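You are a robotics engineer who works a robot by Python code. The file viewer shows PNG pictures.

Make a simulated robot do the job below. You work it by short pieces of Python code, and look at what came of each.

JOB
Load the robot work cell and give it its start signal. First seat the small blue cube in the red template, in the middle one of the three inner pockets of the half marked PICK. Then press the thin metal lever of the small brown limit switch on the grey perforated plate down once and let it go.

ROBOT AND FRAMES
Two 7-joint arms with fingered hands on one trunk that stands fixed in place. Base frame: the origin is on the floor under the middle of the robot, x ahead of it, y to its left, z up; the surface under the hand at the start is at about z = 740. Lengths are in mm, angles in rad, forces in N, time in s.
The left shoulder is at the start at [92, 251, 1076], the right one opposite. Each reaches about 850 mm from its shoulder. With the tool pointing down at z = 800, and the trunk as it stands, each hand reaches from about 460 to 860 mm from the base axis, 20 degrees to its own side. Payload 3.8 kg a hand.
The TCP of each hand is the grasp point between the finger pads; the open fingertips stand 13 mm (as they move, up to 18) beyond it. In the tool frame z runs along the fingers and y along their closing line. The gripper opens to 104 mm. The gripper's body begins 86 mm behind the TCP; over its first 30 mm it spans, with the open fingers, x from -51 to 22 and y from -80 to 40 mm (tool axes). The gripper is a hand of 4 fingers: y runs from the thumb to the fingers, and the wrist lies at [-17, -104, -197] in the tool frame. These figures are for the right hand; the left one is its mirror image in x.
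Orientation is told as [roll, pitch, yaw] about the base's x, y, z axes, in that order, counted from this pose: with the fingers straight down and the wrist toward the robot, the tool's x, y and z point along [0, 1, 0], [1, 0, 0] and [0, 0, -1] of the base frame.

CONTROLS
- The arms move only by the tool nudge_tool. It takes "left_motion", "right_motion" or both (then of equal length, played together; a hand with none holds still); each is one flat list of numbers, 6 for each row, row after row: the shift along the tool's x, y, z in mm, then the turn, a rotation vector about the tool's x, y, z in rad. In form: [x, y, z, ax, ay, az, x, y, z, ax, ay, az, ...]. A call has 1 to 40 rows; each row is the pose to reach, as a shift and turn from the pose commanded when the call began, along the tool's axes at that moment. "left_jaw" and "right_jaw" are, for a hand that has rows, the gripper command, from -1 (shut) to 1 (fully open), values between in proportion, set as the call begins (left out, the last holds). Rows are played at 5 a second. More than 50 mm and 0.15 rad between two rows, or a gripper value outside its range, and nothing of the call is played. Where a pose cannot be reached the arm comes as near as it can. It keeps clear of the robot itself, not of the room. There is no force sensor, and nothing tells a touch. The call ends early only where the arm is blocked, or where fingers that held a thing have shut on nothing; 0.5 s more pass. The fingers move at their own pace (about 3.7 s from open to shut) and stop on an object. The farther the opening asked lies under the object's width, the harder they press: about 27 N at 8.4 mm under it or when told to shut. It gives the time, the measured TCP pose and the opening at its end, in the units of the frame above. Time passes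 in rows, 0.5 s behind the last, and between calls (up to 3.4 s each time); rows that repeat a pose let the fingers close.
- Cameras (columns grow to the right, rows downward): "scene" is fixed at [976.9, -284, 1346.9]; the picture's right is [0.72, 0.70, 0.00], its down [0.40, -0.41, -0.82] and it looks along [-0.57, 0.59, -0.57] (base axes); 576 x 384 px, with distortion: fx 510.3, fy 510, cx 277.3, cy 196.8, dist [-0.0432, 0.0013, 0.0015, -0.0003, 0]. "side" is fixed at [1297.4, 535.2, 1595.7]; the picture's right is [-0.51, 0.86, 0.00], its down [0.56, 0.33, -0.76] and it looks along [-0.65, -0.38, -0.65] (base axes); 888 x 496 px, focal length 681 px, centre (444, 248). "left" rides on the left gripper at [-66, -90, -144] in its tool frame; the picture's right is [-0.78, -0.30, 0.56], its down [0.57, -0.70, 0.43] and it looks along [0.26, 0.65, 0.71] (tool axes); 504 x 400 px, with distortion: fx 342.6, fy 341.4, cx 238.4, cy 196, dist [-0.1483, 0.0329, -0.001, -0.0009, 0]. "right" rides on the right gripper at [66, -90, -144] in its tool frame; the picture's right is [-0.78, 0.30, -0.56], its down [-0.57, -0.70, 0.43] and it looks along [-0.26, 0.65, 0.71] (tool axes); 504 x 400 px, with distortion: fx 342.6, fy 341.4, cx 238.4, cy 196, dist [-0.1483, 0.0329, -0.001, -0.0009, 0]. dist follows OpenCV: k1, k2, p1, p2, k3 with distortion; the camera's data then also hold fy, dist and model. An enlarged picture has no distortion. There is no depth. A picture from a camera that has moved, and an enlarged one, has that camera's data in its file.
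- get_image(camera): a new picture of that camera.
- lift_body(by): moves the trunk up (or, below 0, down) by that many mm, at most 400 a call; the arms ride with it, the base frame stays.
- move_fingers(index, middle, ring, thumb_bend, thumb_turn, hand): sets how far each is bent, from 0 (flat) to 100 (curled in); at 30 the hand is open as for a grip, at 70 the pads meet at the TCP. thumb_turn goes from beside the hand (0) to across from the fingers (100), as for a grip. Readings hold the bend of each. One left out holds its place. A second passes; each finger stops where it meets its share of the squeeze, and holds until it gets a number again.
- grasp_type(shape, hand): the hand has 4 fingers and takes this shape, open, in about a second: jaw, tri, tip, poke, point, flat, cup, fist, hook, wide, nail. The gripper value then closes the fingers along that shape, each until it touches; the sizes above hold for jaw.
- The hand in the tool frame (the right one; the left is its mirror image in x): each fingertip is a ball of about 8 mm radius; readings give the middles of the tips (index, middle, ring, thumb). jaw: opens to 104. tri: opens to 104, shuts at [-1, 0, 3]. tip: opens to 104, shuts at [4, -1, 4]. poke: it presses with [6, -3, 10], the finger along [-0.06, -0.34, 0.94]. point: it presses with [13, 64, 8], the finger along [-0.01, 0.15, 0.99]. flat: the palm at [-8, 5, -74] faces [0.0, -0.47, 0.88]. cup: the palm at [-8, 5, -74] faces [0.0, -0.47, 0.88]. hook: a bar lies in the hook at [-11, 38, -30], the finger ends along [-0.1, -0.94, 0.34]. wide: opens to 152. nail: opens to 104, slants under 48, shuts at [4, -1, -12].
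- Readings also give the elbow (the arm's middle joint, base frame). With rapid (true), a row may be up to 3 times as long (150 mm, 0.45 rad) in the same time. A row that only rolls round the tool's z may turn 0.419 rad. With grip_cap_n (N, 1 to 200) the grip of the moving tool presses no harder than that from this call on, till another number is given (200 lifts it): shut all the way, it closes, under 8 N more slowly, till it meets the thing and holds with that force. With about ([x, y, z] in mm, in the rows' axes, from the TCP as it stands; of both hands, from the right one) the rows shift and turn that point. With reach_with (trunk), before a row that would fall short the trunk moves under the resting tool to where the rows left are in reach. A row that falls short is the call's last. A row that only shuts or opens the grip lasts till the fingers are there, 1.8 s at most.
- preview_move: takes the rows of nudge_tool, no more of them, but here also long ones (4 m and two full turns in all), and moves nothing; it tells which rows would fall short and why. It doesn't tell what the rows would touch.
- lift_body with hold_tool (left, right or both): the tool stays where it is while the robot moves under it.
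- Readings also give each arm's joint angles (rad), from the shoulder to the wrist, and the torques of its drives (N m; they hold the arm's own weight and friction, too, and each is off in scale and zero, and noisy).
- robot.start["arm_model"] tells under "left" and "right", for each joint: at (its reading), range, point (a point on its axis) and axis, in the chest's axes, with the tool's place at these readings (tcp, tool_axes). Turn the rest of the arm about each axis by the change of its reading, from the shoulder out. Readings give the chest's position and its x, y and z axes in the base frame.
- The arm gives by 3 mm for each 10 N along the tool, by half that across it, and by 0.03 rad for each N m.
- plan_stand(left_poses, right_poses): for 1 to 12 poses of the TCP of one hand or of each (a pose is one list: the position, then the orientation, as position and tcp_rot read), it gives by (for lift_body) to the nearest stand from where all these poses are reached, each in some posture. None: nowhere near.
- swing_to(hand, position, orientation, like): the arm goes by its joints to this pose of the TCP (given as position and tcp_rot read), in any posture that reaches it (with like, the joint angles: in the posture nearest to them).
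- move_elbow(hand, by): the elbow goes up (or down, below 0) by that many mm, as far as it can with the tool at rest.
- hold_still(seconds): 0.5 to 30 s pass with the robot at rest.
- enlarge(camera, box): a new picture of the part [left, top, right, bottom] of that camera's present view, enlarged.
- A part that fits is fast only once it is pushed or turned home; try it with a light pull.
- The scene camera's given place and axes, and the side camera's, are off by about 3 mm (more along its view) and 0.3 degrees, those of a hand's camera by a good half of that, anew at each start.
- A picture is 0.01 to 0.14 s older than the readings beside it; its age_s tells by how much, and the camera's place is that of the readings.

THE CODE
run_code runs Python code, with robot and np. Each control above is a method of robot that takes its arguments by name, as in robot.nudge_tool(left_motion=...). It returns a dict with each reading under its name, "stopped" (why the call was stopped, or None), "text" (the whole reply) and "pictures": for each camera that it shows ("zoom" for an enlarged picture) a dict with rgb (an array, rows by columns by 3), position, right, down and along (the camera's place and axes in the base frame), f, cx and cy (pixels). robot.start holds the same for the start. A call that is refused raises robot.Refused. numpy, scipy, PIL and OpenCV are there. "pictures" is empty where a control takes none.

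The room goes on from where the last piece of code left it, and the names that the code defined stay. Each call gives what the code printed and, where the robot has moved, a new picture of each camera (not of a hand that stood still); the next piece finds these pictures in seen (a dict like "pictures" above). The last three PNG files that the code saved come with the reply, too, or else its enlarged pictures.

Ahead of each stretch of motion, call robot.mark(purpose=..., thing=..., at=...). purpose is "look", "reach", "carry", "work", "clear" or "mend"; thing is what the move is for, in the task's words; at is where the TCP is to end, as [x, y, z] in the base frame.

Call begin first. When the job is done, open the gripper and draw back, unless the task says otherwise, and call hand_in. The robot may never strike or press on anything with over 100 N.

Request:
begin()

```text
The code runs in /workdir/runs/start0.
time_s: 0.0
left_position: [473.3, 372.6, 1038.4]
left_tcp_rot: [0.0, 0.004, 0.001]
left_grip_width: 103.8
left_shape: jaw
left_bend: [30.0, 30.0, 30.0, 30.0, 98.0]
left_fingertips: [[-12.2, 59.0, 3.5], [10.9, 59.4, 4.3], [35.1, 59.9, 0.0], [-0.2, -59.9, 0.6]]
left_joint angles: [1.134, 1.03, -0.126, 2.157, 1.222, -2.011, 0.623]
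left_joint torques: [9.25, 5.46, 5.74, 1.09, -0.32, 0.67, -0.03]
left_elbow: [247.6, 524.0, 999.4]
right_position: [589.3, -93.3, 1000.9]
right_tcp_rot: [-0.002, 0.002, 0.001]
right_grip_width: 103.5
right_shape: jaw
right_bend: [30.0, 30.0, 30.0, 30.0, 98.0]
right_fingertips: [[12.1, 59.6, 3.6], [-11.5, 59.4, 4.5], [-35.2, 58.7, 0.1], [0.2, -60.1, 0.4]]
right_joint angles: [1.468, 0.281, -0.775, 1.803, 0.684, -2.019, 0.922]
right_joint torques: [15.17, -1.33, 5.45, 1.65, -0.42, 0.47, -0.04]
right_elbow: [399.4, -321.2, 1003.2]
trunk travel left (down, up): [-229.0, 527.0]
chest position: [77.1, 1.8, 1077.7]
chest axes: [[0.9804, -0.0004, -0.197], [0.0002, 1.0, -0.001], [0.197, 0.0009, 0.9804]]
at 0 s; pictures: scene, right, left, side
```

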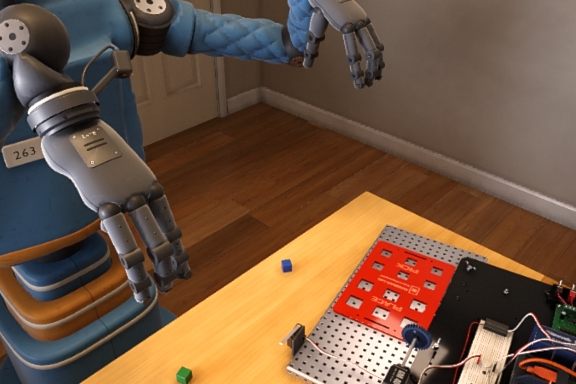

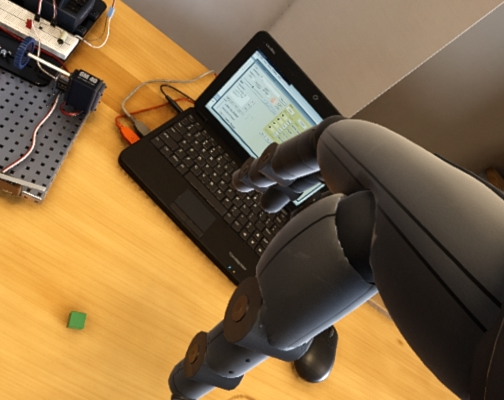

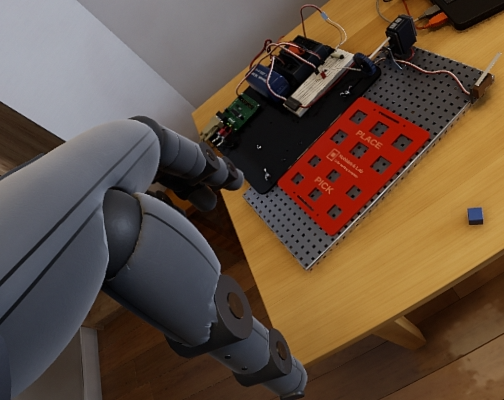

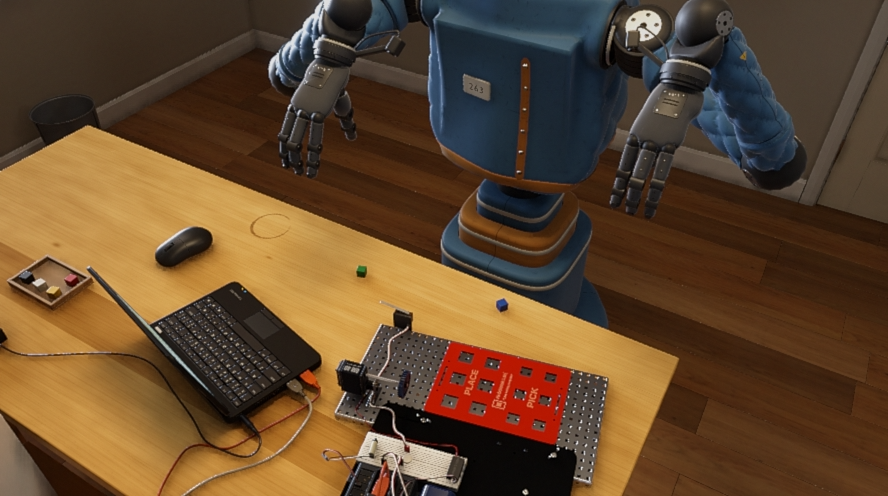

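```python
from PIL import Image
import pickle
print(robot.start.keys())
print(robot.start['arm_model'])
Z={}
def zoom(cam,box,name):
    r=robot.enlarge(camera=cam,box=box)
    p=r['pictures']['zoom']
    Z[name]=p
    Image.fromarray(p['rgb']).save(name+'.png')
    print(name,p['rgb'].shape,{k:v for k,v in p.items() if k!='rgb'})
    return p
zoom('side',[420,325,590,455],'s_t')
zoom('scene',[325,230,465,350],'c_t')
zoom('left',[270,90,440,240],'l_t')
for k,p in robot.start['pictures'].items(): print(k,{a:v for a,v in p.items() if a!='rgb'})
```

```text
dict_keys(['stopped', 'text', 'time_s', 'left_position', 'left_tcp_rot', 'left_grip_width', 'left_shape', 'left_bend', 'left_fingertips', 'left_joint angles', 'left_joint torques', 'left_elbow', 'right_position', 'right_tcp_rot', 'right_grip_width', 'right_shape', 'right_bend', 'right_fingertips', 'right_joint angles', 'right_joint torques', 'right_elbow', 'trunk travel left (down, up)', 'chest position', 'chest axes', 'pictures', 'arm_model'])
{'left': {'at': [1.13516, 1.03027, -0.12619, 2.1581, 1.22208, -2.00992, 0.62378], 'range': [[-1.15192, 2.96706], [-0.40143, 2.56563], [-2.56563, 2.56563], [0.03491, 2.51327], [-2.86234, 2.86234], [-2.00713, 2.00713], [-3.00197, 3.00197]], 'point': [[15.3, 180.6, 0.5], [15.3, 249.6, 0.5], [60.5, 332.6, -20.2], [181.1, 524.2, -43.3], [217.1, 493.8, 44.6], [251.1, 386.6, 212.9], [292.3, 386.6, 176.5]], 'axis': [[0.0002, -1.0, -0.001], [0.4182, -0.0008, 0.9084], [-0.4673, -0.8577, 0.2144], [0.7201, -0.51, -0.4705], [-0.168, 0.5298, -0.8313], [-0.3867, -0.8112, -0.4387], [-0.7493, -0.0009, 0.6622]], 'slides': [False, False, False, False, False, False, False], 'tcp': [392.7, 370.0, 41.2], 'tool_axes': [[-0.0002, 1.0, 0.0012], [0.9798, -0.0001, 0.1999], [0.1999, 0.0012, -0.9798]]}, 'right':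 {'at': [1.46852, 0.28117, -0.7744, 1.80275, 0.68469, -2.01935, 0.92084], 'range': [[-1.15192, 2.96706], [-0.40143, 2.56563], [-2.56563, 2.56563], [0.03491, 2.51327], [-2.86234, 2.86234], [-2.00713, 2.00713], [-3.00197, 3.00197]], 'point': [[15.4, -182.7, 0.1], [15.4, -251.7, 0.0], [107.9, -278.5, -9.1], [331.4, -321.2, -9.9], [364.2, -256.4, 58.4], [371.5, -111.3, 199.3], [412.7, -111.3, 162.9]], 'axis': [[0.0002, -1.0, -0.001], [-0.098, 0.0009, -0.9952], [0.9562, -0.2772, -0.0944], [-0.1287, -0.6875, 0.7147], [0.0361, 0.7169, 0.6962], [0.5271, -0.6055, 0.5962], [0.7494, 0.0004, -0.6621]], 'slides': [False, False, False, False, False, False, False], 'tcp': [513.2, -94.4, 27.6], 'tool_axes': [[0.0001, 1.0, 0.0007], [0.9798, -0.0002, 0.2001], [0.2001, 0.0007, -0.9798]]}}
s_t (496, 888, 3) {'position': array([1297.4,  535.2, 1595.7]), 'right': array([-0.5065,  0.8623,  0.    ]), 'down': array([ 0.5611,  0.3296, -0.7593]), 'along': array([-0.6547, -0.3846, -0.6507]), 'f': 2599.7, 'cx': 211.3, 'cy': -293.8, 'age_s': 0.035}
c_t (384, 576, 3) {'position': array([ 976.9, -284. , 1346.9]), 'right': array([0.7183, 0.6958, 0.    ]), 'down': array([ 0.3953, -0.4081, -0.8229]), 'along': array([-0.5726,  0.5911, -0.5682]), 'f': 1615.5, 'cx': -87.4, 'cy': -105.4, 'age_s': 0.027}
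l_t (396, 504, 3) {'position': array([ 386.1,  305.4, 1182.9]), 'right': array([-0.2973, -0.7767, -0.5552]), 'down': array([-0.701 ,  0.5723, -0.4253]), 'along': array([ 0.6482,  0.2627, -0.7148]), 'f': 842.7, 'cx': -53.1, 'cy': 280.0, 'age_s': 0.024}
scene {'position': array([ 976.9, -284. , 1346.9]), 'right': array([0.7183, 0.6958, 0.    ]), 'down': array([ 0.3953, -0.4081, -0.8229]), 'along': array([-0.5726,  0.5911, -0.5682]), 'f': 510.3, 'cx': 277.3, 'cy': 196.8, 'fy': 510.0, 'dist': array([-0.0432,  0.0013,  0.0015, -0.0003,  0.    ]), 'model': 'radial', 'age_s': 0.027}
right {'position': array([ 501.9,  -26.3, 1143.9]), 'right': array([ 0.2969, -0.7748,  0.5582]), 'down': array([-0.702 , -0.5733, -0.4225]), 'along': array([ 0.6474, -0.2664, -0.7141]), 'f': 342.6, 'cx': 238.4, 'cy': 196.0, 'fy': 341.4, 'dist': array([-0.1483,  0.0329, -0.001 , -0.0009,  0.    ]), 'model': 'radial', 'age_s': 0.051}
left {'position': array([ 386.1,  305.4, 1182.9]), 'right': array([-0.2973, -0.7767, -0.5552]), 'down': array([-0.701 ,  0.5723, -0.4253]), 'along': array([ 0.6482,  0.2627, -0.7148]), 'f': 342.6, 'cx': 238.4, 'cy': 196.0, 'fy': 341.4, 'dist': array([-0.1483,  0.0329, -0.001 , -0.0009,  0.    ]), 'model': 'radial', 'age_s': 0.024}
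side {'position': array([1297.4,  535.2, 1595.7]), 'right': array([-0.5065,  0.8623,  0.    ]), 'down': array([ 0.5611,  0.3296, -0.7593]), 'along': array([-0.6547, -0.3846, -0.6507]), 'f': 681.4, 'cx': 444.0, 'cy': 248.0, 'age_s': 0.035}
at 0 s; pictures: s_t.png, c_t.png, l_t.png
```

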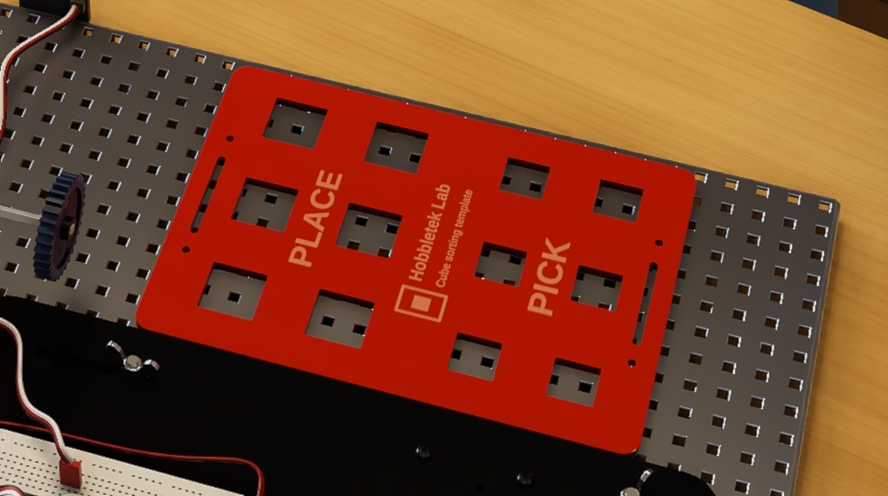

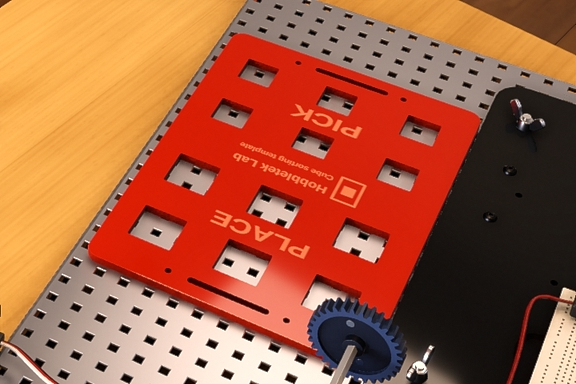

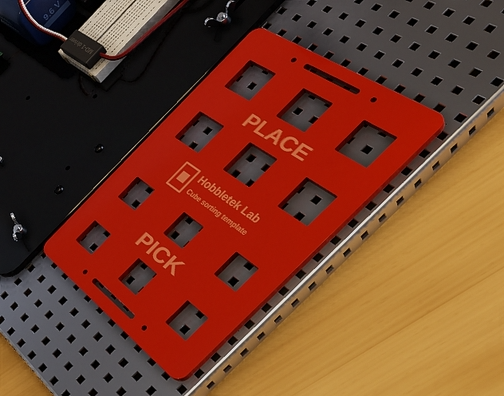

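```python
zoom('side',[502-37,305-21,502+37,305+21],'s_c')
zoom('scene',[286-24,266-16,286+24,266+16],'c_c')
zoom('left',[475-21,216-17,475+21,216+17],'l_c')
```

```text
s_c (496, 888, 3) {'position': array([1297.4,  535.2, 1595.7]), 'right': array([-0.5065,  0.8623,  0.    ]), 'down': array([ 0.5611,  0.3296, -0.7593]), 'along': array([-0.6547, -0.3846, -0.6507]), 'f': 8046.7, 'cx': -241.0, 'cy': -425.1, 'age_s': 0.035}
c_c (384, 576, 3) {'position': array([ 976.9, -284. , 1346.9]), 'right': array([0.7183, 0.6958, 0.    ]), 'down': array([ 0.3953, -0.4081, -0.8229]), 'along': array([-0.5726,  0.5911, -0.5682]), 'f': 6115.7, 'cx': 183.4, 'cy': -638.4, 'age_s': 0.027}
l_c (396, 504, 3) {'position': array([ 386.1,  305.4, 1182.9]), 'right': array([-0.2973, -0.7767, -0.5552]), 'down': array([-0.701 ,  0.5723, -0.4253]), 'along': array([ 0.6482,  0.2627, -0.7148]), 'f': 3242.9, 'cx': -2175.4, 'cy': -12.4, 'age_s': 0.024}
at 0 s; pictures: s_c.png, c_c.png, l_c.png
```

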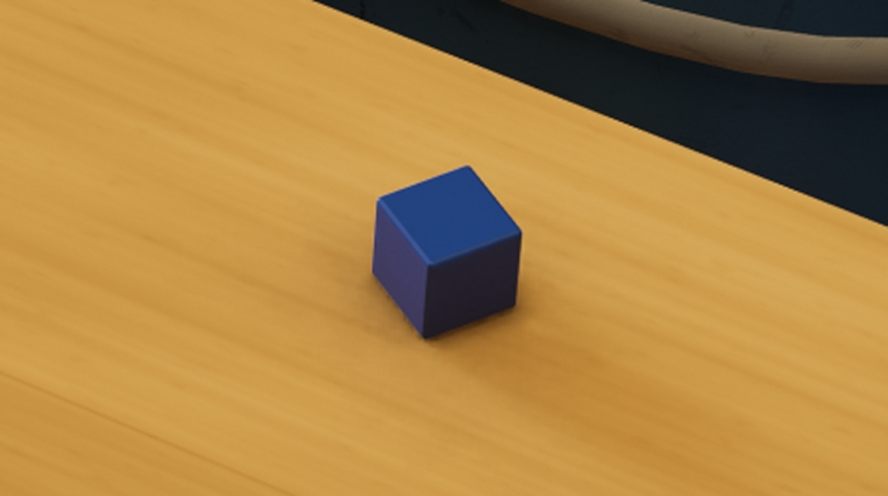

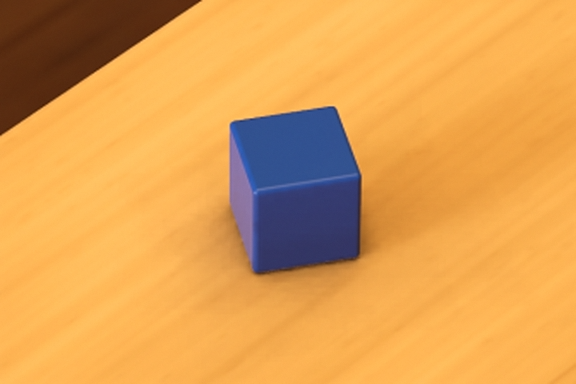

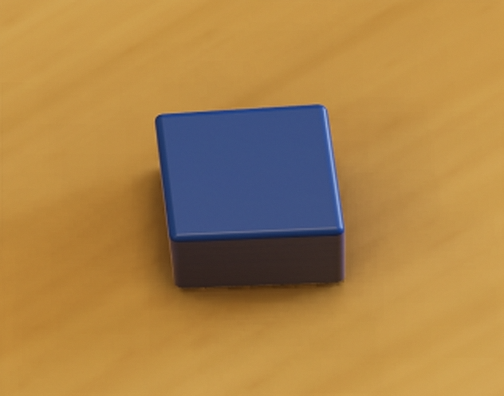

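```python
zoom('side',[400-45,315-25,400+45,315+25],'s_s')
zoom('scene',[296-42,342-28,296+42,342+28],'c_s')
zoom('left',[434,45,504,110],'l_s')
```

```text
s_s (496, 888, 3) {'position': array([1297.4,  535.2, 1595.7]), 'right': array([-0.5065,  0.8623,  0.    ]), 'down': array([ 0.5611,  0.3296, -0.7593]), 'along': array([-0.6547, -0.3846, -0.6507]), 'f': 6722.9, 'cx': 878.1, 'cy': -413.1, 'age_s': 0.035}
c_s (384, 576, 3) {'position': array([ 976.9, -284. , 1346.9]), 'right': array([0.7183, 0.6958, 0.    ]), 'down': array([ 0.3953, -0.4081, -0.8229]), 'along': array([-0.5726,  0.5911, -0.5682]), 'f': 3461.5, 'cx': 160.3, 'cy': -796.7, 'age_s': 0.027}
l_s (396, 504, 3) {'position': array([ 386.1,  305.4, 1182.9]), 'right': array([-0.2973, -0.7767, -0.5552]), 'down': array([-0.701 ,  0.5723, -0.4253]), 'along': array([ 0.6482,  0.2627, -0.7148]), 'f': 1697.8, 'cx': -1010.8, 'cy': 849.5, 'age_s': 0.024}
at 0 s; pictures: s_s.png, c_s.png, l_s.png
```

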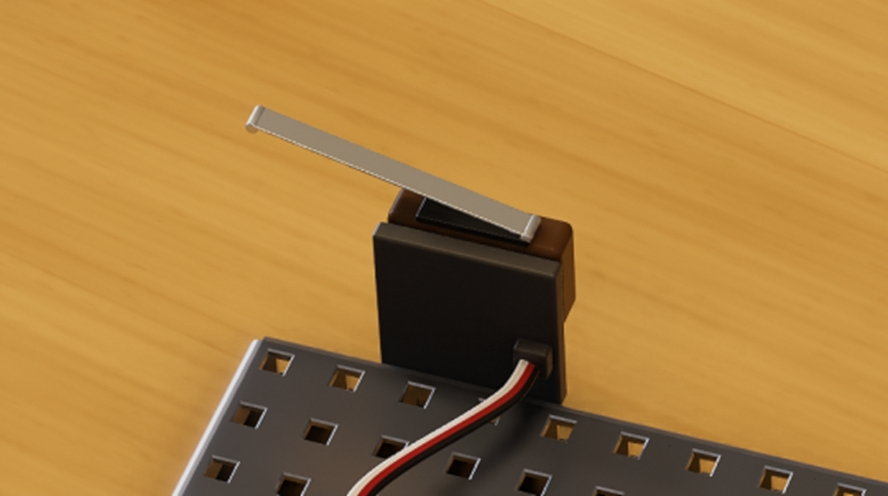

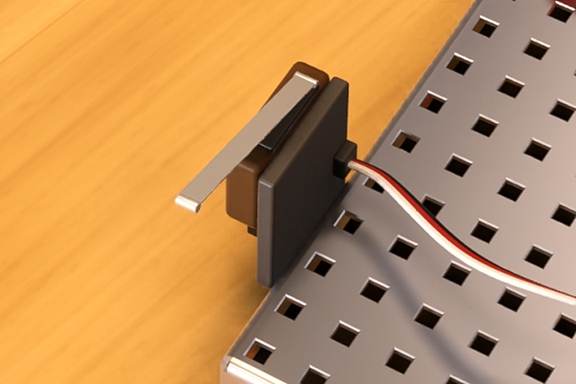

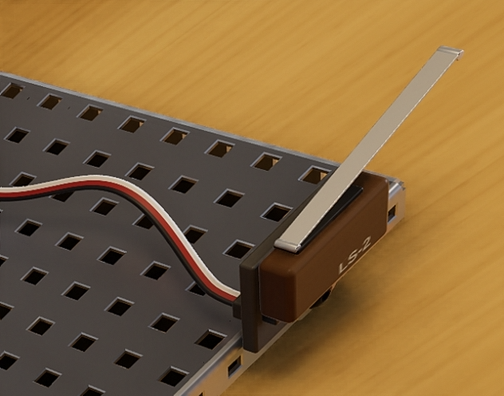

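```python
np.set_printoptions(precision=2,suppress=True,linewidth=160)
def ray(p,u,v):
    d=p['along']+p['right']*(u-p['cx'])/p['f']+p['down']*(v-p['cy'])/p.get('fy',p['f'])
    return np.array(p['position'],float),d/np.linalg.norm(d)
def tri(obs):
    A=np.zeros((3,3));b=np.zeros(3);R=[]
    for n,u,v in obs:
        o,d=ray(Z[n],u,v);M=np.eye(3)-np.outer(d,d);A+=M;b+=M@o;R.append((o,M))
    x=np.linalg.solve(A,b)
    return x,np.array([np.linalg.norm(M@(x-o)) for o,M in R])
def onz(n,u,v,z):
    o,d=ray(Z[n],u,v);return o+d*(z-o[2])/d[2]
def proj(p,X):
    X=np.asarray(X,float)-p['position'];z=X@p['along']
    return np.stack([p['cx']+p['f']*(X@p['right'])/z,p['cy']+p.get('fy',p['f'])*(X@p['down'])/z],-1)
print('cube top',tri([('s_c',449,215),('c_c',295,147),('l_c',250,172)]))
for n,pts in [('s_c',[(377,199),(469,165),(523,232),(429,266)]),('c_c',[(229,122),(335,105),(362,174),(254,191)]),('l_c',[(155,114),(326,103),(345,233),(170,240)])]:
    P=np.array([onz(n,u,v,754) for u,v in pts]);print(n,P,P.mean(0),np.linalg.norm(P-np.roll(P,1,0),axis=1),np.degrees(np.arctan2(*(P-np.roll(P,1,0))[:,1::-1].T)))
print('pocket',tri([('s_t',500,264),('c_t',313,143),('l_t',183,230)]))
print('lever tip',tri([('s_s',256,116),('c_s',188,202),('l_s',451,51)]))
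print('lever hinge',tri([('s_s',531,227),('c_s',307,78),('l_s',288,246)]))
zoom('side',[520-37,393-21,520+37,393+21],'s_p')
zoom('scene',[402-27,275-18,402+27,275+18],'c_p')
zoom('left',[333-25,175-20,333+25,175+20],'l_p')
```

```text
cube top (array([528.83, 199.97, 756.64]), array([1.86, 1.97, 0.19]))
s_c [[526.29 187.88 754.  ]
 [513.06 196.39 754.  ]
 [521.52 209.47 754.  ]
 [534.74 200.72 754.  ]] [523.9  198.61 754.  ] [15.38 15.73 15.58 15.85] [-123.35  147.24   57.1   -33.49]
c_c [[518.78 198.4  754.  ]
 [527.28 211.75 754.  ]
 [540.12 203.62 754.  ]
 [531.49 190.27 754.  ]] [529.42 201.01 754.  ] [15.08 15.84 15.2  15.9 ] [ 147.41   57.52  -32.36 -122.9 ]
l_c [[540.62 201.76 754.  ]
 [531.98 188.36 754.  ]
 [518.61 197.07 754.  ]
 [527.38 210.44 754.  ]] [529.65 199.41 754.  ] [15.83 15.94 15.96 15.98] [ -33.24 -122.82  146.93   56.72]
pocket (array([691.63, 310.97, 757.91]), array([1.89, 2.06, 0.44]))
lever tip (array([666.35,  43.23, 797.67]), array([1.65, 1.63, 0.16]))
lever hinge (array([655.42,  90.46, 786.09]), array([1.6 , 1.67, 0.3 ]))
s_p (496, 888, 3) {'position': array([1297.4,  535.2, 1595.7]), 'right': array([-0.51,  0.86,  0.  ]), 'down': array([ 0.56,  0.33, -0.76]), 'along': array([-0.65, -0.38, -0.65]), 'f': 8046.7, 'cx': -453.5, 'cy': -1464.4, 'age_s': 0.035}
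c_p (384, 576, 3) {'position': array([ 976.9, -284. , 1346.9]), 'right': array([0.72, 0.7 , 0.  ]), 'down': array([ 0.4 , -0.41, -0.82]), 'along': array([-0.57,  0.59, -0.57]), 'f': 5388.6, 'cx': -1034.2, 'cy': -636.7, 'age_s': 0.027}
l_p (396, 504, 3) {'position': array([ 386.1,  305.4, 1182.9]), 'right': array([-0.3 , -0.78, -0.56]), 'down': array([-0.7 ,  0.57, -0.43]), 'along': array([ 0.65,  0.26, -0.71]), 'f': 3309.8, 'cx': -676.6, 'cy': 404.9, 'age_s': 0.024}
at 0 s; pictures: s_p.png, c_p.png, l_p.png
```

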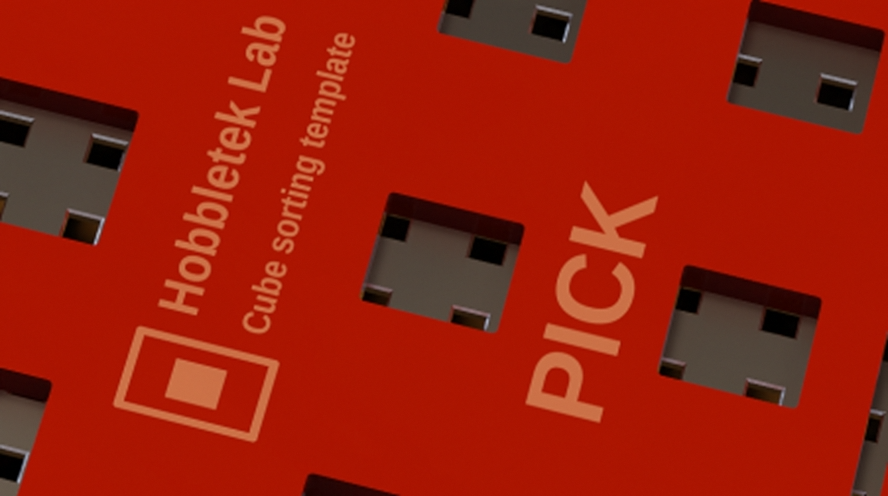

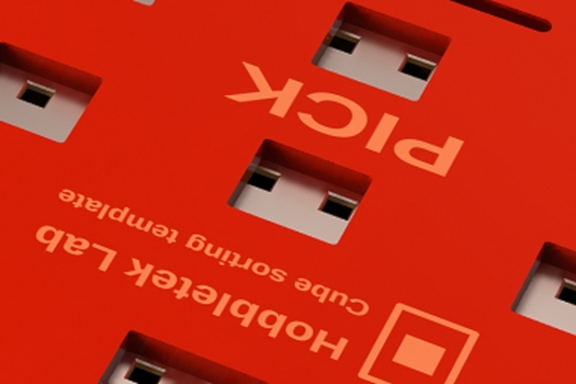

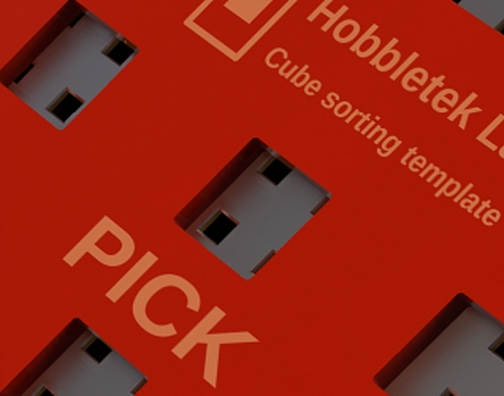

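```python
PK={'s_p':[(391,191),(525,224),(497,333),(359,300)],'c_p':[(264,137),(374,176),(338,246),(226,205)],'l_p':[(256,135),(333,195),(250,281),(173,219)]}
for n,pts in PK.items():
    P=np.array([onz(n,u,v,758) for u,v in pts]);print(n,P,P.mean(0),np.linalg.norm(P-np.roll(P,1,0),axis=1),np.degrees(np.arctan2(*(P-np.roll(P,1,0))[:,1::-1].T)))
print(tri([(n,*np.mean(p,0)) for n,p in PK.items()]))
zoom('scene',[280,0,415,90],'c_h')
zoom('side',[540,70,800,230],'s_h')
zoom('side',[220,50,450,190],'s_hr')
```

```text
s_p [[682.37 300.27 758.  ]
 [678.39 317.42 758.  ]
 [695.71 321.65 758.  ]
 [699.96 304.29 758.  ]] [689.11 310.91 758.  ] [18.05 17.61 17.83 17.87] [-167.14  103.06   13.71  -76.23]
c_p [[682.78 316.72 758.  ]
 [700.22 321.13 758.  ]
 [704.71 303.59 758.  ]
 [687.1  299.27 758.  ]] [693.7  310.18 758.  ] [17.98 17.98 18.1  18.13] [ 103.9    14.17  -75.64 -166.22]
l_p [[701.82 303.97 758.  ]
 [684.49 300.19 758.  ]
 [680.14 317.25 758.  ]
 [697.73 321.3  758.  ]] [691.05 310.68 758.  ] [17.8  17.73 17.61 18.05] [ -76.74 -167.69  104.29   12.95]
(array([691.46, 310.96, 757.95]), array([1.91, 2.05, 0.5 ]))
c_h (384, 576, 3) {'position': array([ 976.9, -284. , 1346.9]), 'right': array([0.72, 0.7 , 0.  ]), 'down': array([ 0.4 , -0.41, -0.82]), 'along': array([-0.57,  0.59, -0.57]), 'f': 2125.9, 'cx': -7.9, 'cy': 830.1, 'age_s': 0.027}
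s_h (496, 888, 3) {'position': array([1297.4,  535.2, 1595.7]), 'right': array([-0.51,  0.86,  0.  ]), 'down': array([ 0.56,  0.33, -0.76]), 'along': array([-0.65, -0.38, -0.65]), 'f': 2112.3, 'cx': -256.6, 'cy': 551.8, 'age_s': 0.035}
s_hr (496, 888, 3) {'position': array([1297.4,  535.2, 1595.7]), 'right': array([-0.51,  0.86,  0.  ]), 'down': array([ 0.56,  0.33, -0.76]), 'along': array([-0.65, -0.38, -0.65]), 'f': 2414.0, 'cx': 830.2, 'cy': 701.5, 'age_s': 0.035}
at 0 s; pictures: c_h.png, s_h.png, s_hr.png
```

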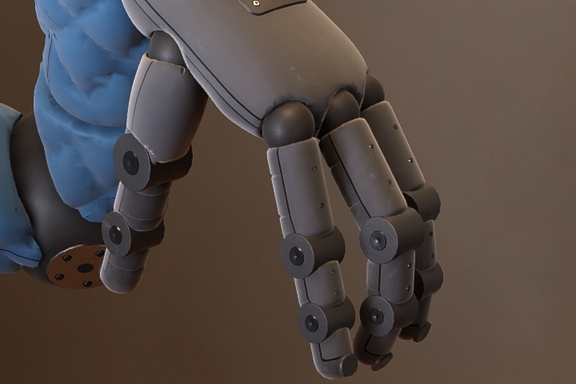

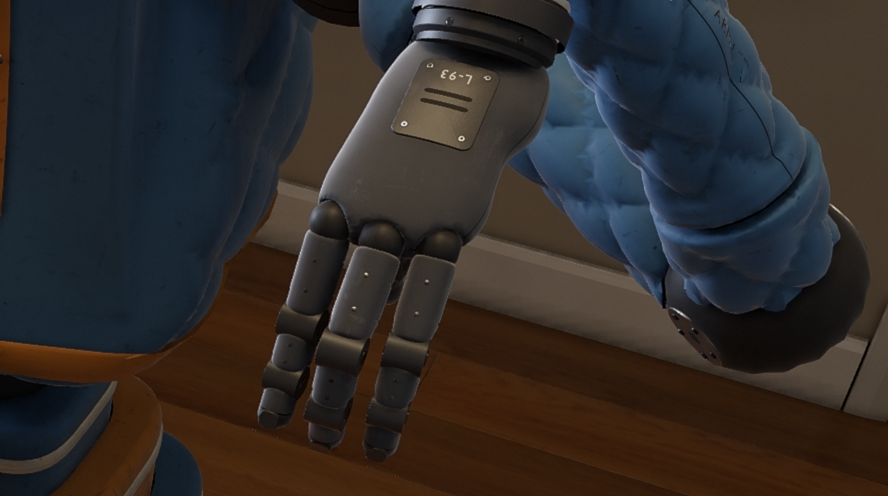

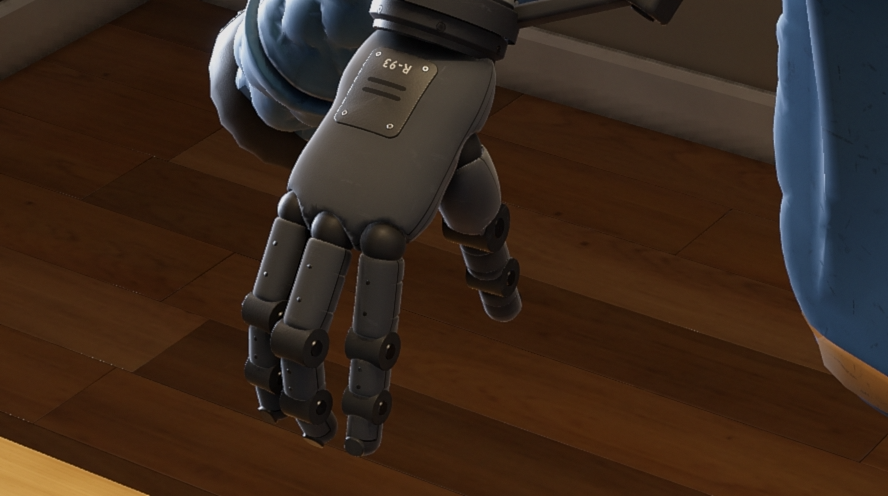

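```python
from scipy.spatial.transform import Rotation as Rot, Slerp
R0=np.array([[0,1,0],[1,0,0],[0,0,-1.]]).T
def Rm(rpy): return Rot.from_euler('xyz',rpy).as_matrix()@R0
def rpy_of(R): return Rot.from_matrix(R@R0.T).as_euler('xyz')
S=robot.start
CMD={h:(np.array(S[h+'_position'],float),Rm(S[h+'_tcp_rot'])) for h in('left','right')}
def rows_for(h,poses):
    p0,Rc=CMD[h];out=[]
    for p,R in poses:
        out+=list(Rc.T@(np.array(p)-p0))+list(Rot.from_matrix(Rc.T@R).as_rotvec())
    return [float(x) for x in out]
def bez(P,t):
    P=[np.array(p,float) for p in P]
    while len(P)>1: P=[a*(1-t)+b*t for a,b in zip(P[:-1],P[1:])]
    return P[0]
def path(h,ctrl,R1,n,rot_span=(0,1)):
    p0,Rc=CMD[h];sl=Slerp([0,1],Rot.from_matrix([Rc,R1]))
    ts=np.linspace(0,1,400);C=np.array([bez([p0]+list(ctrl),t) for t in ts]);L=np.r_[0,np.cumsum(np.linalg.norm(np.diff(C,axis=0),axis=1))]
    out=[]
    for i in range(1,n+1):
        s=i/n;s=s*s*(3-2*s)
        t=np.interp(s*L[-1],L,ts) if L[-1]>1e-6 else s
        a=np.clip((s-rot_span[0])/(rot_span[1]-rot_span[0]),0,1)
        out.append((bez([p0]+list(ctrl),t),sl(a).as_matrix()))
    return out
def show(r,h):
    print('t',r['time_s'],'stopped',r['stopped'])
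    for k in('position','tcp_rot','grip_width','shape','bend','fingertips','joint angles','joint torques','elbow'): print(' ',k,np.array(r[h+'_'+k]).tolist())
    print('  chest',r['chest position'])
def go(h,poses,jaw=None,**kw):
    a={h+'_motion':rows_for(h,poses)}
    if jaw is not None:a[h+'_jaw']=jaw
    r=robot.nudge_tool(**a,**kw)
    CMD[h]=(np.array(poses[-1][0],float),poses[-1][1]);show(r,h);print('  cmd',CMD[h][0],rpy_of(CMD[h][1]).round(4).tolist())
    return r
yc=np.radians(-33);yp=np.radians(13.7)
print(robot.plan_stand(left_poses=[[531,203,756,0,0,yc],[531,203,810,0,0,yc],[691,315,770,0,0,yp],[691,315,830,0,0,yp],[664,52,795,0,0,-0.3]])['text'])
print(robot.plan_stand(right_poses=[[664,52,795,0,0,0.24],[664,52,850,0,0,0.24]])['text'])
P1=path('left',[[531,203,900],[531,203,800]],Rm([0,0,yc]),14)
print(robot.preview_move(left_motion=rows_for('left',P1+[([531,203,756],Rm([0,0,yc])),([531,203,810],Rm([0,0,yc])),([691,315,810],Rm([0,0,yp])),([691,315,770],Rm([0,0,yp]))]))['text'])
```

```text
by: -100.0
by: -200.0
every row is in reach
left fingertips at the last pose, as now bent (base frame): [[752.0, 316.0, 769.0], [748.0, 338.0, 768.0], [742.0, 361.0, 772.0], [634.0, 299.0, 771.0]]
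at 0 s; pictures: scene, side
```

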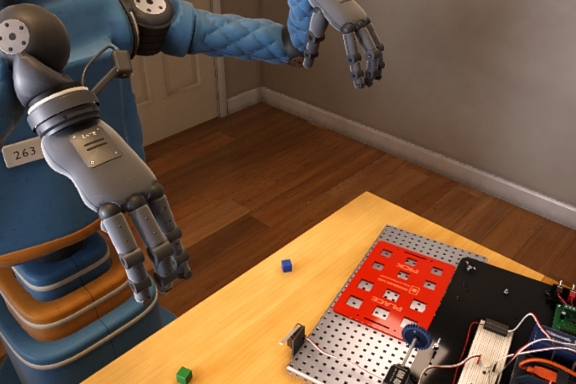

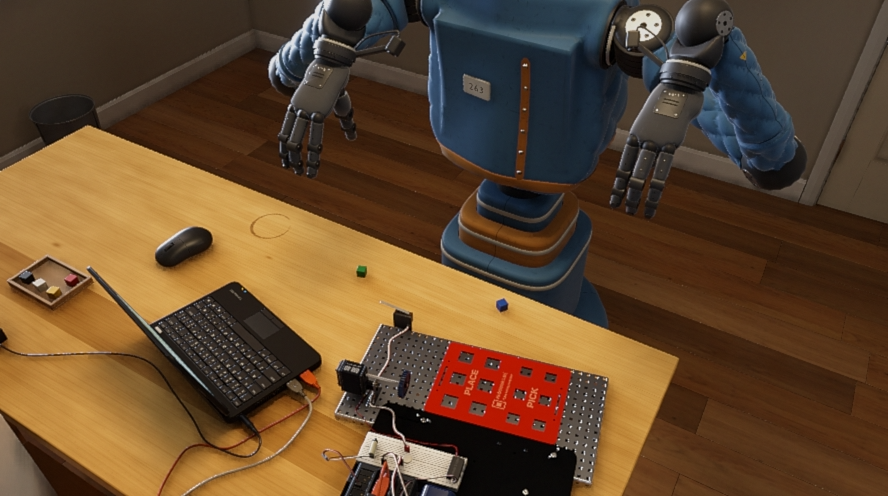

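```python
for ps in ([531,203,756,0,0,yc],[691,315,770,0,0,yp],[664,52,795,0,0,-0.3],[664,52,795,0,0,-0.7]):
    print(ps,robot.plan_stand(left_poses=[ps])['text'])
for yaw in (0,0.24,0.6):
    print('R',yaw,robot.plan_stand(right_poses=[[664,52,795,0,0,yaw]])['text'],robot.preview_move(right_motion=rows_for('right',path('right',[[664,52,900],[664,52,790]],Rm([0,0,yaw]),10)))['text'])
for yaw in (0.24,-0.3,-0.7):
    print('L',yaw,robot.preview_move(left_motion=rows_for('left',P1+[([691,315,810],Rm([0,0,yp])),([664,52,850],Rm([0,0,yaw])),([664,52,790],Rm([0,0,yaw]))]))['text'])
```

```text
[531, 203, 756, 0, 0, np.float64(-0.5759586531581288)] by: 0.0
[691, 315, 770, 0, 0, np.float64(0.23911010752322315)] by: -100.0
[664, 52, 795, 0, 0, -0.3] by: -100.0
[664, 52, 795, 0, 0, -0.7] by: -100.0
R 0 by: -200.0 every row is in reach
right fingertips at the last pose, as now bent (base frame): [[723.0, 64.0, 789.0], [724.0, 41.0, 788.0], [723.0, 17.0, 792.0], [604.0, 52.0, 791.0]]
R 0.24 by: -200.0 every row is in reach
right fingertips at the last pose, as now bent (base frame): [[718.0, 78.0, 789.0], [725.0, 56.0, 788.0], [730.0, 32.0, 792.0], [606.0, 38.0, 791.0]]
R 0.6 by: -200.0 every row is in reach
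right fingertips at the last pose, as now bent (base frame): [[706.0, 95.0, 789.0], [720.0, 77.0, 788.0], [732.0, 56.0, 792.0], [614.0, 18.0, 791.0]]
L 0.24 every row is in reach
left fingertips at the last pose, as now bent (base frame): [[725.0, 53.0, 789.0], [720.0, 75.0, 788.0], [715.0, 99.0, 792.0], [606.0, 36.0, 790.0]]
L -0.3 every row is in reach
left fingertips at the last pose, as now bent (base frame): [[717.0, 21.0, 789.0], [725.0, 43.0, 788.0], [732.0, 66.0, 792.0], [607.0, 68.0, 790.0]]
L -0.7 every row is in reach
left fingertips at the last pose, as now bent (base frame): [[702.0, 3.0, 789.0], [718.0, 20.0, 788.0], [733.0, 38.0, 792.0], [619.0, 89.0, 790.0]]
at 0 s; pictures: scene, side
```

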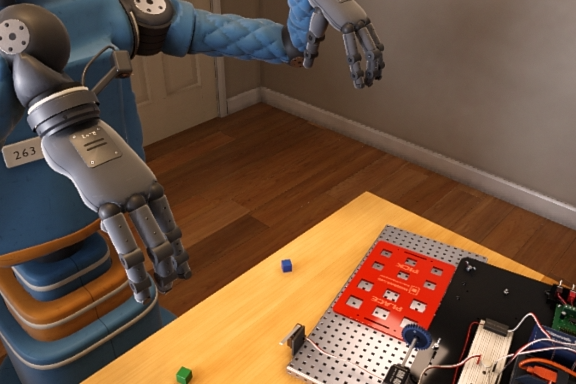

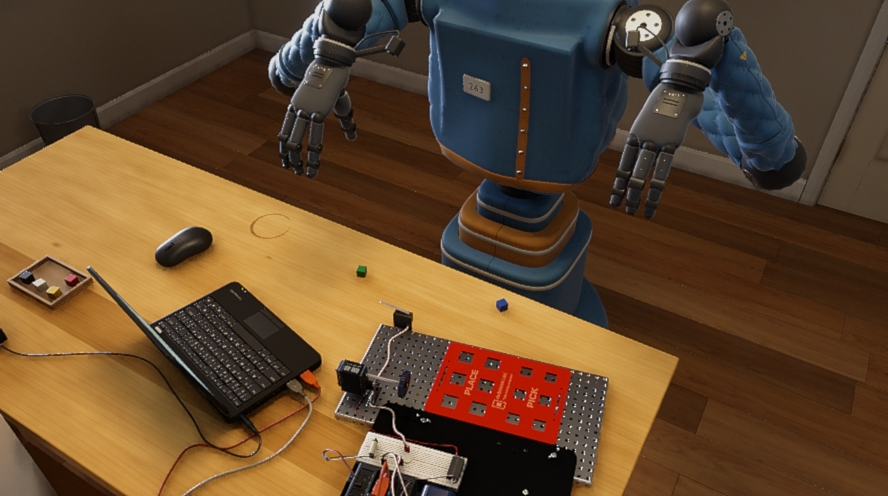

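```python
robot.mark(purpose='reach',thing='small blue cube',at=[532,203,757])
r=robot.grasp_type(shape='tip',hand='left');show(r,'left')
jw=lambda w:2*w/104-1
r=go('left',path('left',[[532,203,920],[532,203,790]],Rm([0,0,yc]),16,(0,0.9)),jaw=jw(34))
```

```text
t 0.9 stopped None
  position [473.5, 372.7, 1038.4]
  tcp_rot [-0.002, 0.004, 0.001]
  grip_width 97.9
  shape tip
  bend [32.0, 90.0, 92.0, 30.0, 98.0]
  fingertips [[-13.0, 57.7, 3.2], [11.4, -2.7, -41.1], [30.4, -8.3, -48.1], [-0.2, -59.9, 0.6]]
  joint angles [1.136, 1.03, -0.127, 2.155, 1.222, -2.011, 0.623]
  joint torques [9.3, 5.73, 6.11, 0.82, -0.35, 0.71, -0.04]
  elbow [247.6, 524.0, 999.4]
  chest [77.1, 1.9, 1077.7]
t 5.2 stopped None
  position [531.9, 201.6, 790.1]
  tcp_rot [0.004, 0.0, -0.579]
  grip_width 33.9
  shape tip
  bend [57.0, 93.0, 95.0, 58.0, 100.0]
  fingertips [[-9.5, 24.4, 3.4], [10.8, -2.8, -46.1], [29.5, -7.3, -54.3], [-0.2, -25.1, 3.7]]
  joint angles [0.85, 0.841, -0.712, 2.072, 0.897, -1.279, 0.311]
  joint torques [11.41, 3.82, 7.86, 3.97, -0.14, 0.67, -0.04]
  elbow [250.4, 478.9, 903.7]
  chest [77.3, 1.5, 1077.5]
  cmd [532. 203. 790.] [0.0, 0.0, -0.576]
at 5 s; pictures: scene, left, side
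```

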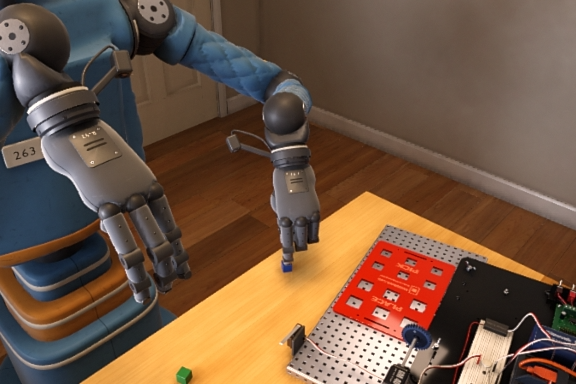

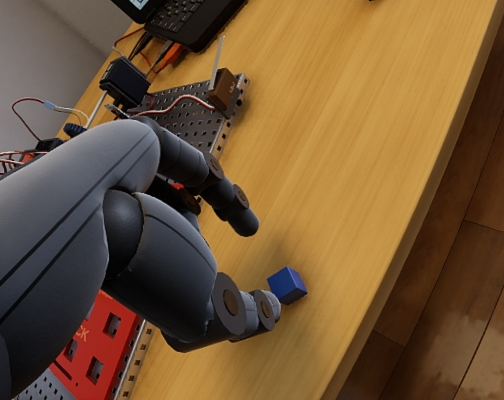

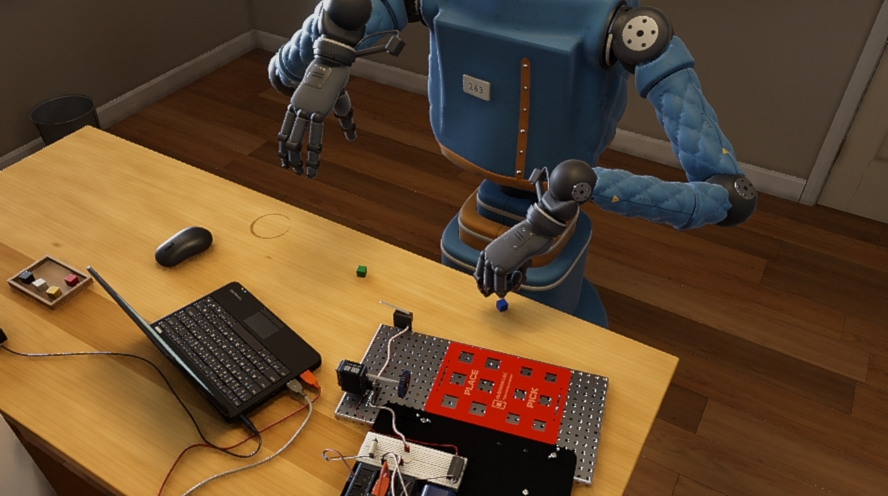

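```python
r1=r
zoom('left',[215,200,341,325],'l_c2')
zoom('side',[502-50,293-28,502+50,293+28],'s_c2')
zoom('scene',[286-39,255-26,286+39,255+26],'c_c2')
```

```text
l_c2 (396, 504, 3) {'position': array([422.3, 194.1, 935.7]), 'right': array([-0.67, -0.48, -0.56]), 'down': array([-0.27,  0.86, -0.42]), 'along': array([ 0.69, -0.13, -0.71]), 'f': 1039.2, 'cx': 126.5, 'cy': -12.3, 'age_s': 0.024}
s_c2 (496, 888, 3) {'position': array([1297.4,  535.2, 1595.7]), 'right': array([-0.51,  0.86,  0.  ]), 'down': array([ 0.56,  0.33, -0.76]), 'along': array([-0.65, -0.38, -0.65]), 'f': 6035.0, 'cx': -69.7, 'cy': -150.6, 'age_s': 0.035}
c_c2 (384, 576, 3) {'position': array([ 976.9, -284. , 1346.9]), 'right': array([0.72, 0.7 , 0.  ]), 'down': array([ 0.4 , -0.41, -0.82]), 'along': array([-0.57,  0.59, -0.57]), 'f': 3764.2, 'cx': 223.6, 'cy': -237.7, 'age_s': 0.026}
at 5 s; pictures: l_c2.png, s_c2.png, c_c2.png
```

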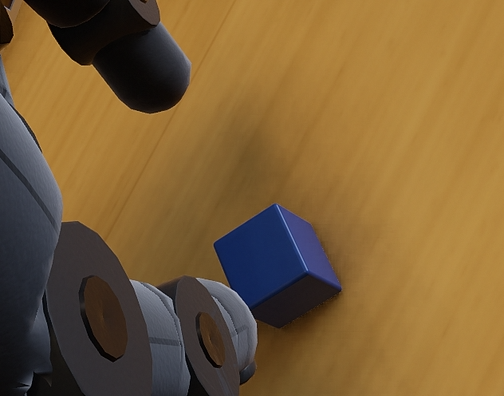

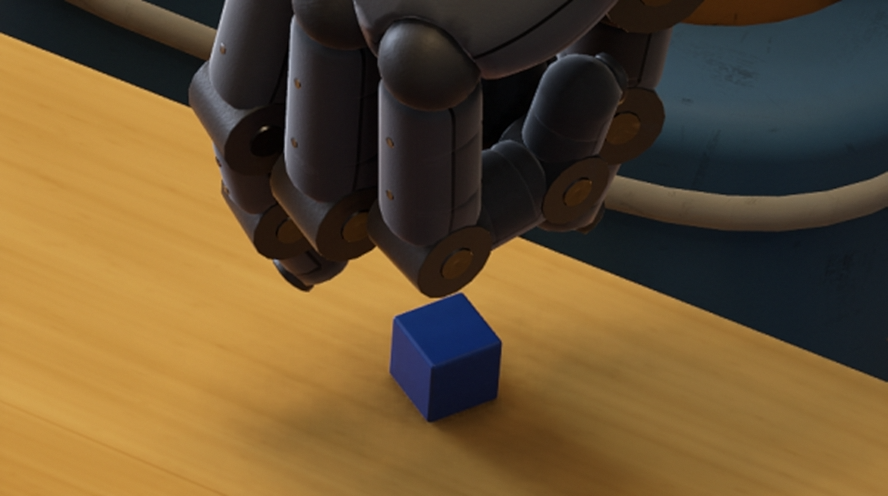

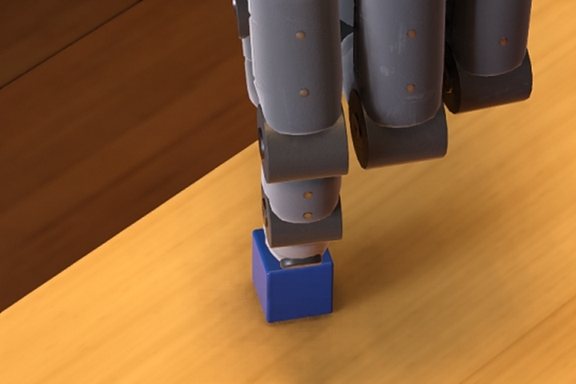

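```python
import cv2
def tips(r,h):
    return np.array(r[h+'_position'])+np.array(r[h+'_fingertips'])@Rm(r[h+'_tcp_rot']).T
def cube_pts(c,R,a=16):
    return np.array([c+R@np.array([i,j,k])*a/2 for i in(-1,1) for j in(-1,1) for k in(-1,1)])
EDG=[(i,j) for i in range(8) for j in range(i) if bin(i^j).count('1')==1]
Rz=lambda d:Rot.from_euler('z',d,degrees=True).as_matrix()
def overlay(n,balls=(),cubes=(),polys=(),s=2,gain=1.0):
    p=Z[n];im=cv2.resize(np.clip(255*(p['rgb']/255.)**(1/gain),0,255).astype(np.uint8),None,fx=s,fy=s,interpolation=cv2.INTER_CUBIC)
    T=lambda q:tuple(int(round(x*16)) for x in q*s-0.5)
    for b in balls:
        rad=8*p['f']/((b-p['position'])@p['along'])
        cv2.circle(im,T(proj(p,b)),int(rad*s*16),(0,255,0),1,cv2.LINE_AA,4)
    for C in cubes:
        q=proj(p,C)
        for i,j in EDG: cv2.line(im,T(q[i]),T(q[j]),(255,255,255),1,cv2.LINE_AA,4)
    for C in polys:
        q=proj(p,C)
        for i in range(len(q)): cv2.line(im,T(q[i]),T(q[i-1]),(0,255,255),1,cv2.LINE_AA,4)
    Image.fromarray(im).save('o_'+n+'.png')
T=tips(r1,'left');print(T)
print('corner a',tri([('l_c2',277,203),('l_c',326,103)]),tri([('l_c2',277,203),('l_c',326,103),('s_c',377,199),('c_c',254,191)]))
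print('corner b',tri([('l_c2',306,272),('l_c',345,233)]),tri([('l_c2',306,272),('l_c',345,233),('s_c',469,165),('c_c',229,122)]))
print('corner c',tri([('l_c2',213,243),('l_c',155,114)]),tri([('l_c2',213,243),('l_c',155,114),('s_c',429,266),('c_c',362,174)]))
C=cube_pts(np.array([528.8,200,748.3]),Rz(-33))
for n in('l_c2','c_c2'):overlay(n,[T[0],T[3]],[C],gain=1.4)
```

```text
[[547.13 180.31 786.66]
 [535.37 212.02 836.24]
 [541.81 230.1  844.52]
 [510.79 215.18 786.4 ]]
corner a (array([530.4 , 189.66, 758.33]), array([0.14, 0.14])) (array([531.18, 189.35, 756.69]), array([0.37, 0.28, 1.79, 1.88]))
corner b (array([516.89, 198.48, 760.2 ]), array([0.24, 0.24])) (array([518.29, 197.89, 756.73]), array([0.8 , 0.53, 1.97, 2.13]))
corner c (array([539.25, 202.68, 757.81]), array([0., 0.])) (array([539.81, 202.45, 756.85]), array([0.28, 0.21, 1.85, 1.95]))
at 5 s; pictures: o_l_c2.png, o_c_c2.png
```

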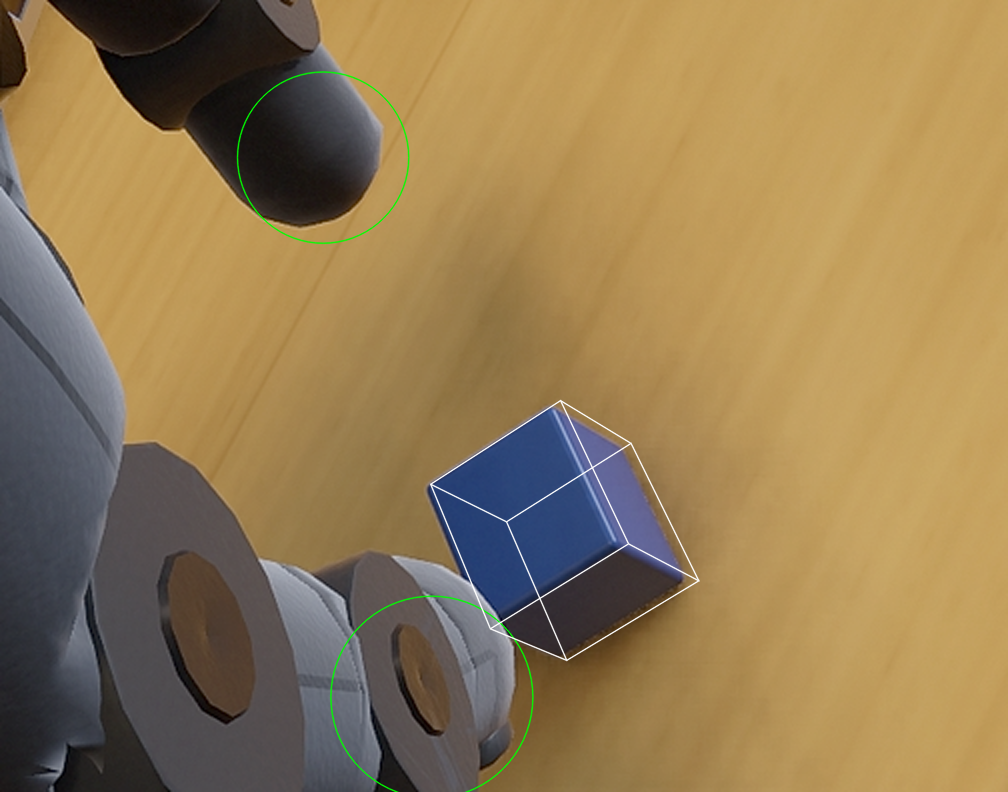

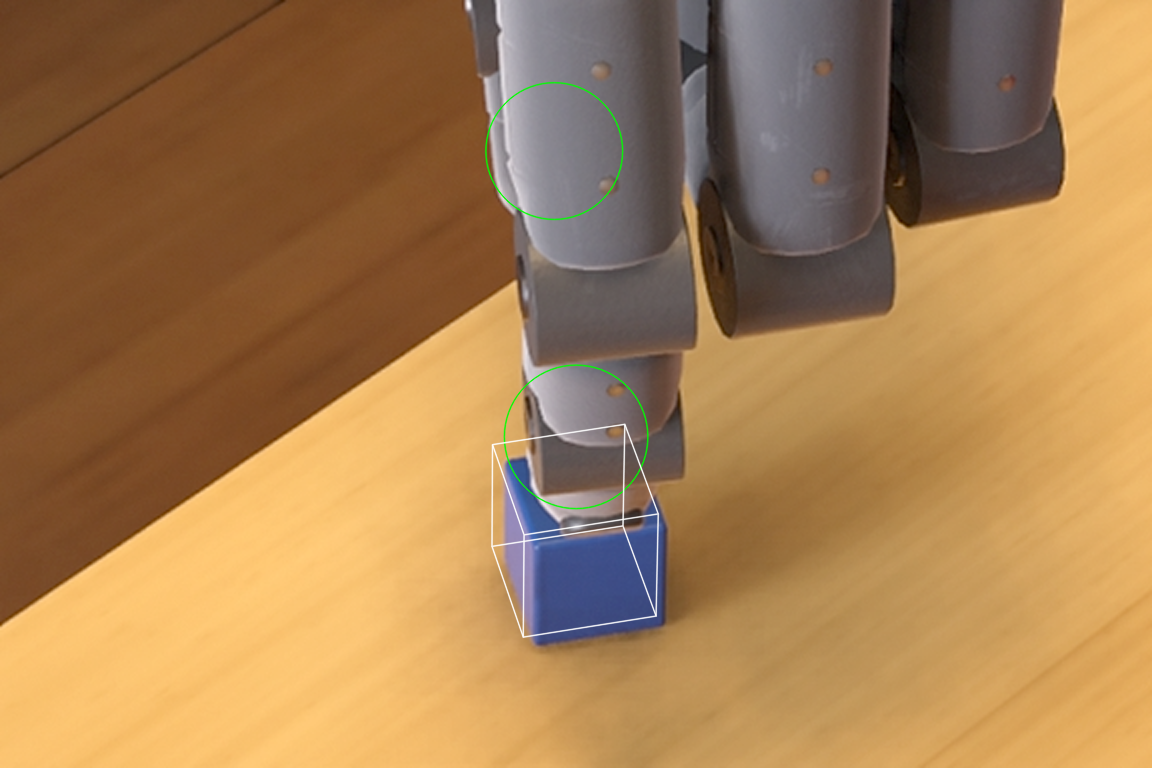

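```python
zoom('left',[185,25,265,120],'l_s2')
zoom('left',[286-32,286-25,286+32,286+25],'l_c3')
zoom('left',[244-32,220-25,244+32,220+25],'l_i3')
for n in('l_c3','l_i3'):overlay(n,s=2,gain=1.8)
overlay('l_s2',s=2,gain=1.2)
```

```text
l_s2 (396, 504, 3) {'position': array([422.3, 194.1, 935.7]), 'right': array([-0.67, -0.48, -0.56]), 'down': array([-0.27,  0.86, -0.42]), 'along': array([ 0.69, -0.13, -0.71]), 'f': 1330.3, 'cx': 305.8, 'cy': 693.5, 'age_s': 0.024}
l_c3 (396, 504, 3) {'position': array([422.3, 194.1, 935.7]), 'right': array([-0.67, -0.48, -0.56]), 'down': array([-0.27,  0.86, -0.42]), 'along': array([ 0.69, -0.13, -0.71]), 'f': 2559.3, 'cx': -112.4, 'cy': -490.5, 'age_s': 0.024}
l_i3 (396, 504, 3) {'position': array([422.3, 194.1, 935.7]), 'right': array([-0.67, -0.48, -0.56]), 'down': array([-0.27,  0.86, -0.42]), 'along': array([ 0.69, -0.13, -0.71]), 'f': 2686.8, 'cx': 207.5, 'cy': 7.8, 'age_s': 0.024}
at 5 s; pictures: o_l_c3.png, o_l_i3.png, o_l_s2.png
```

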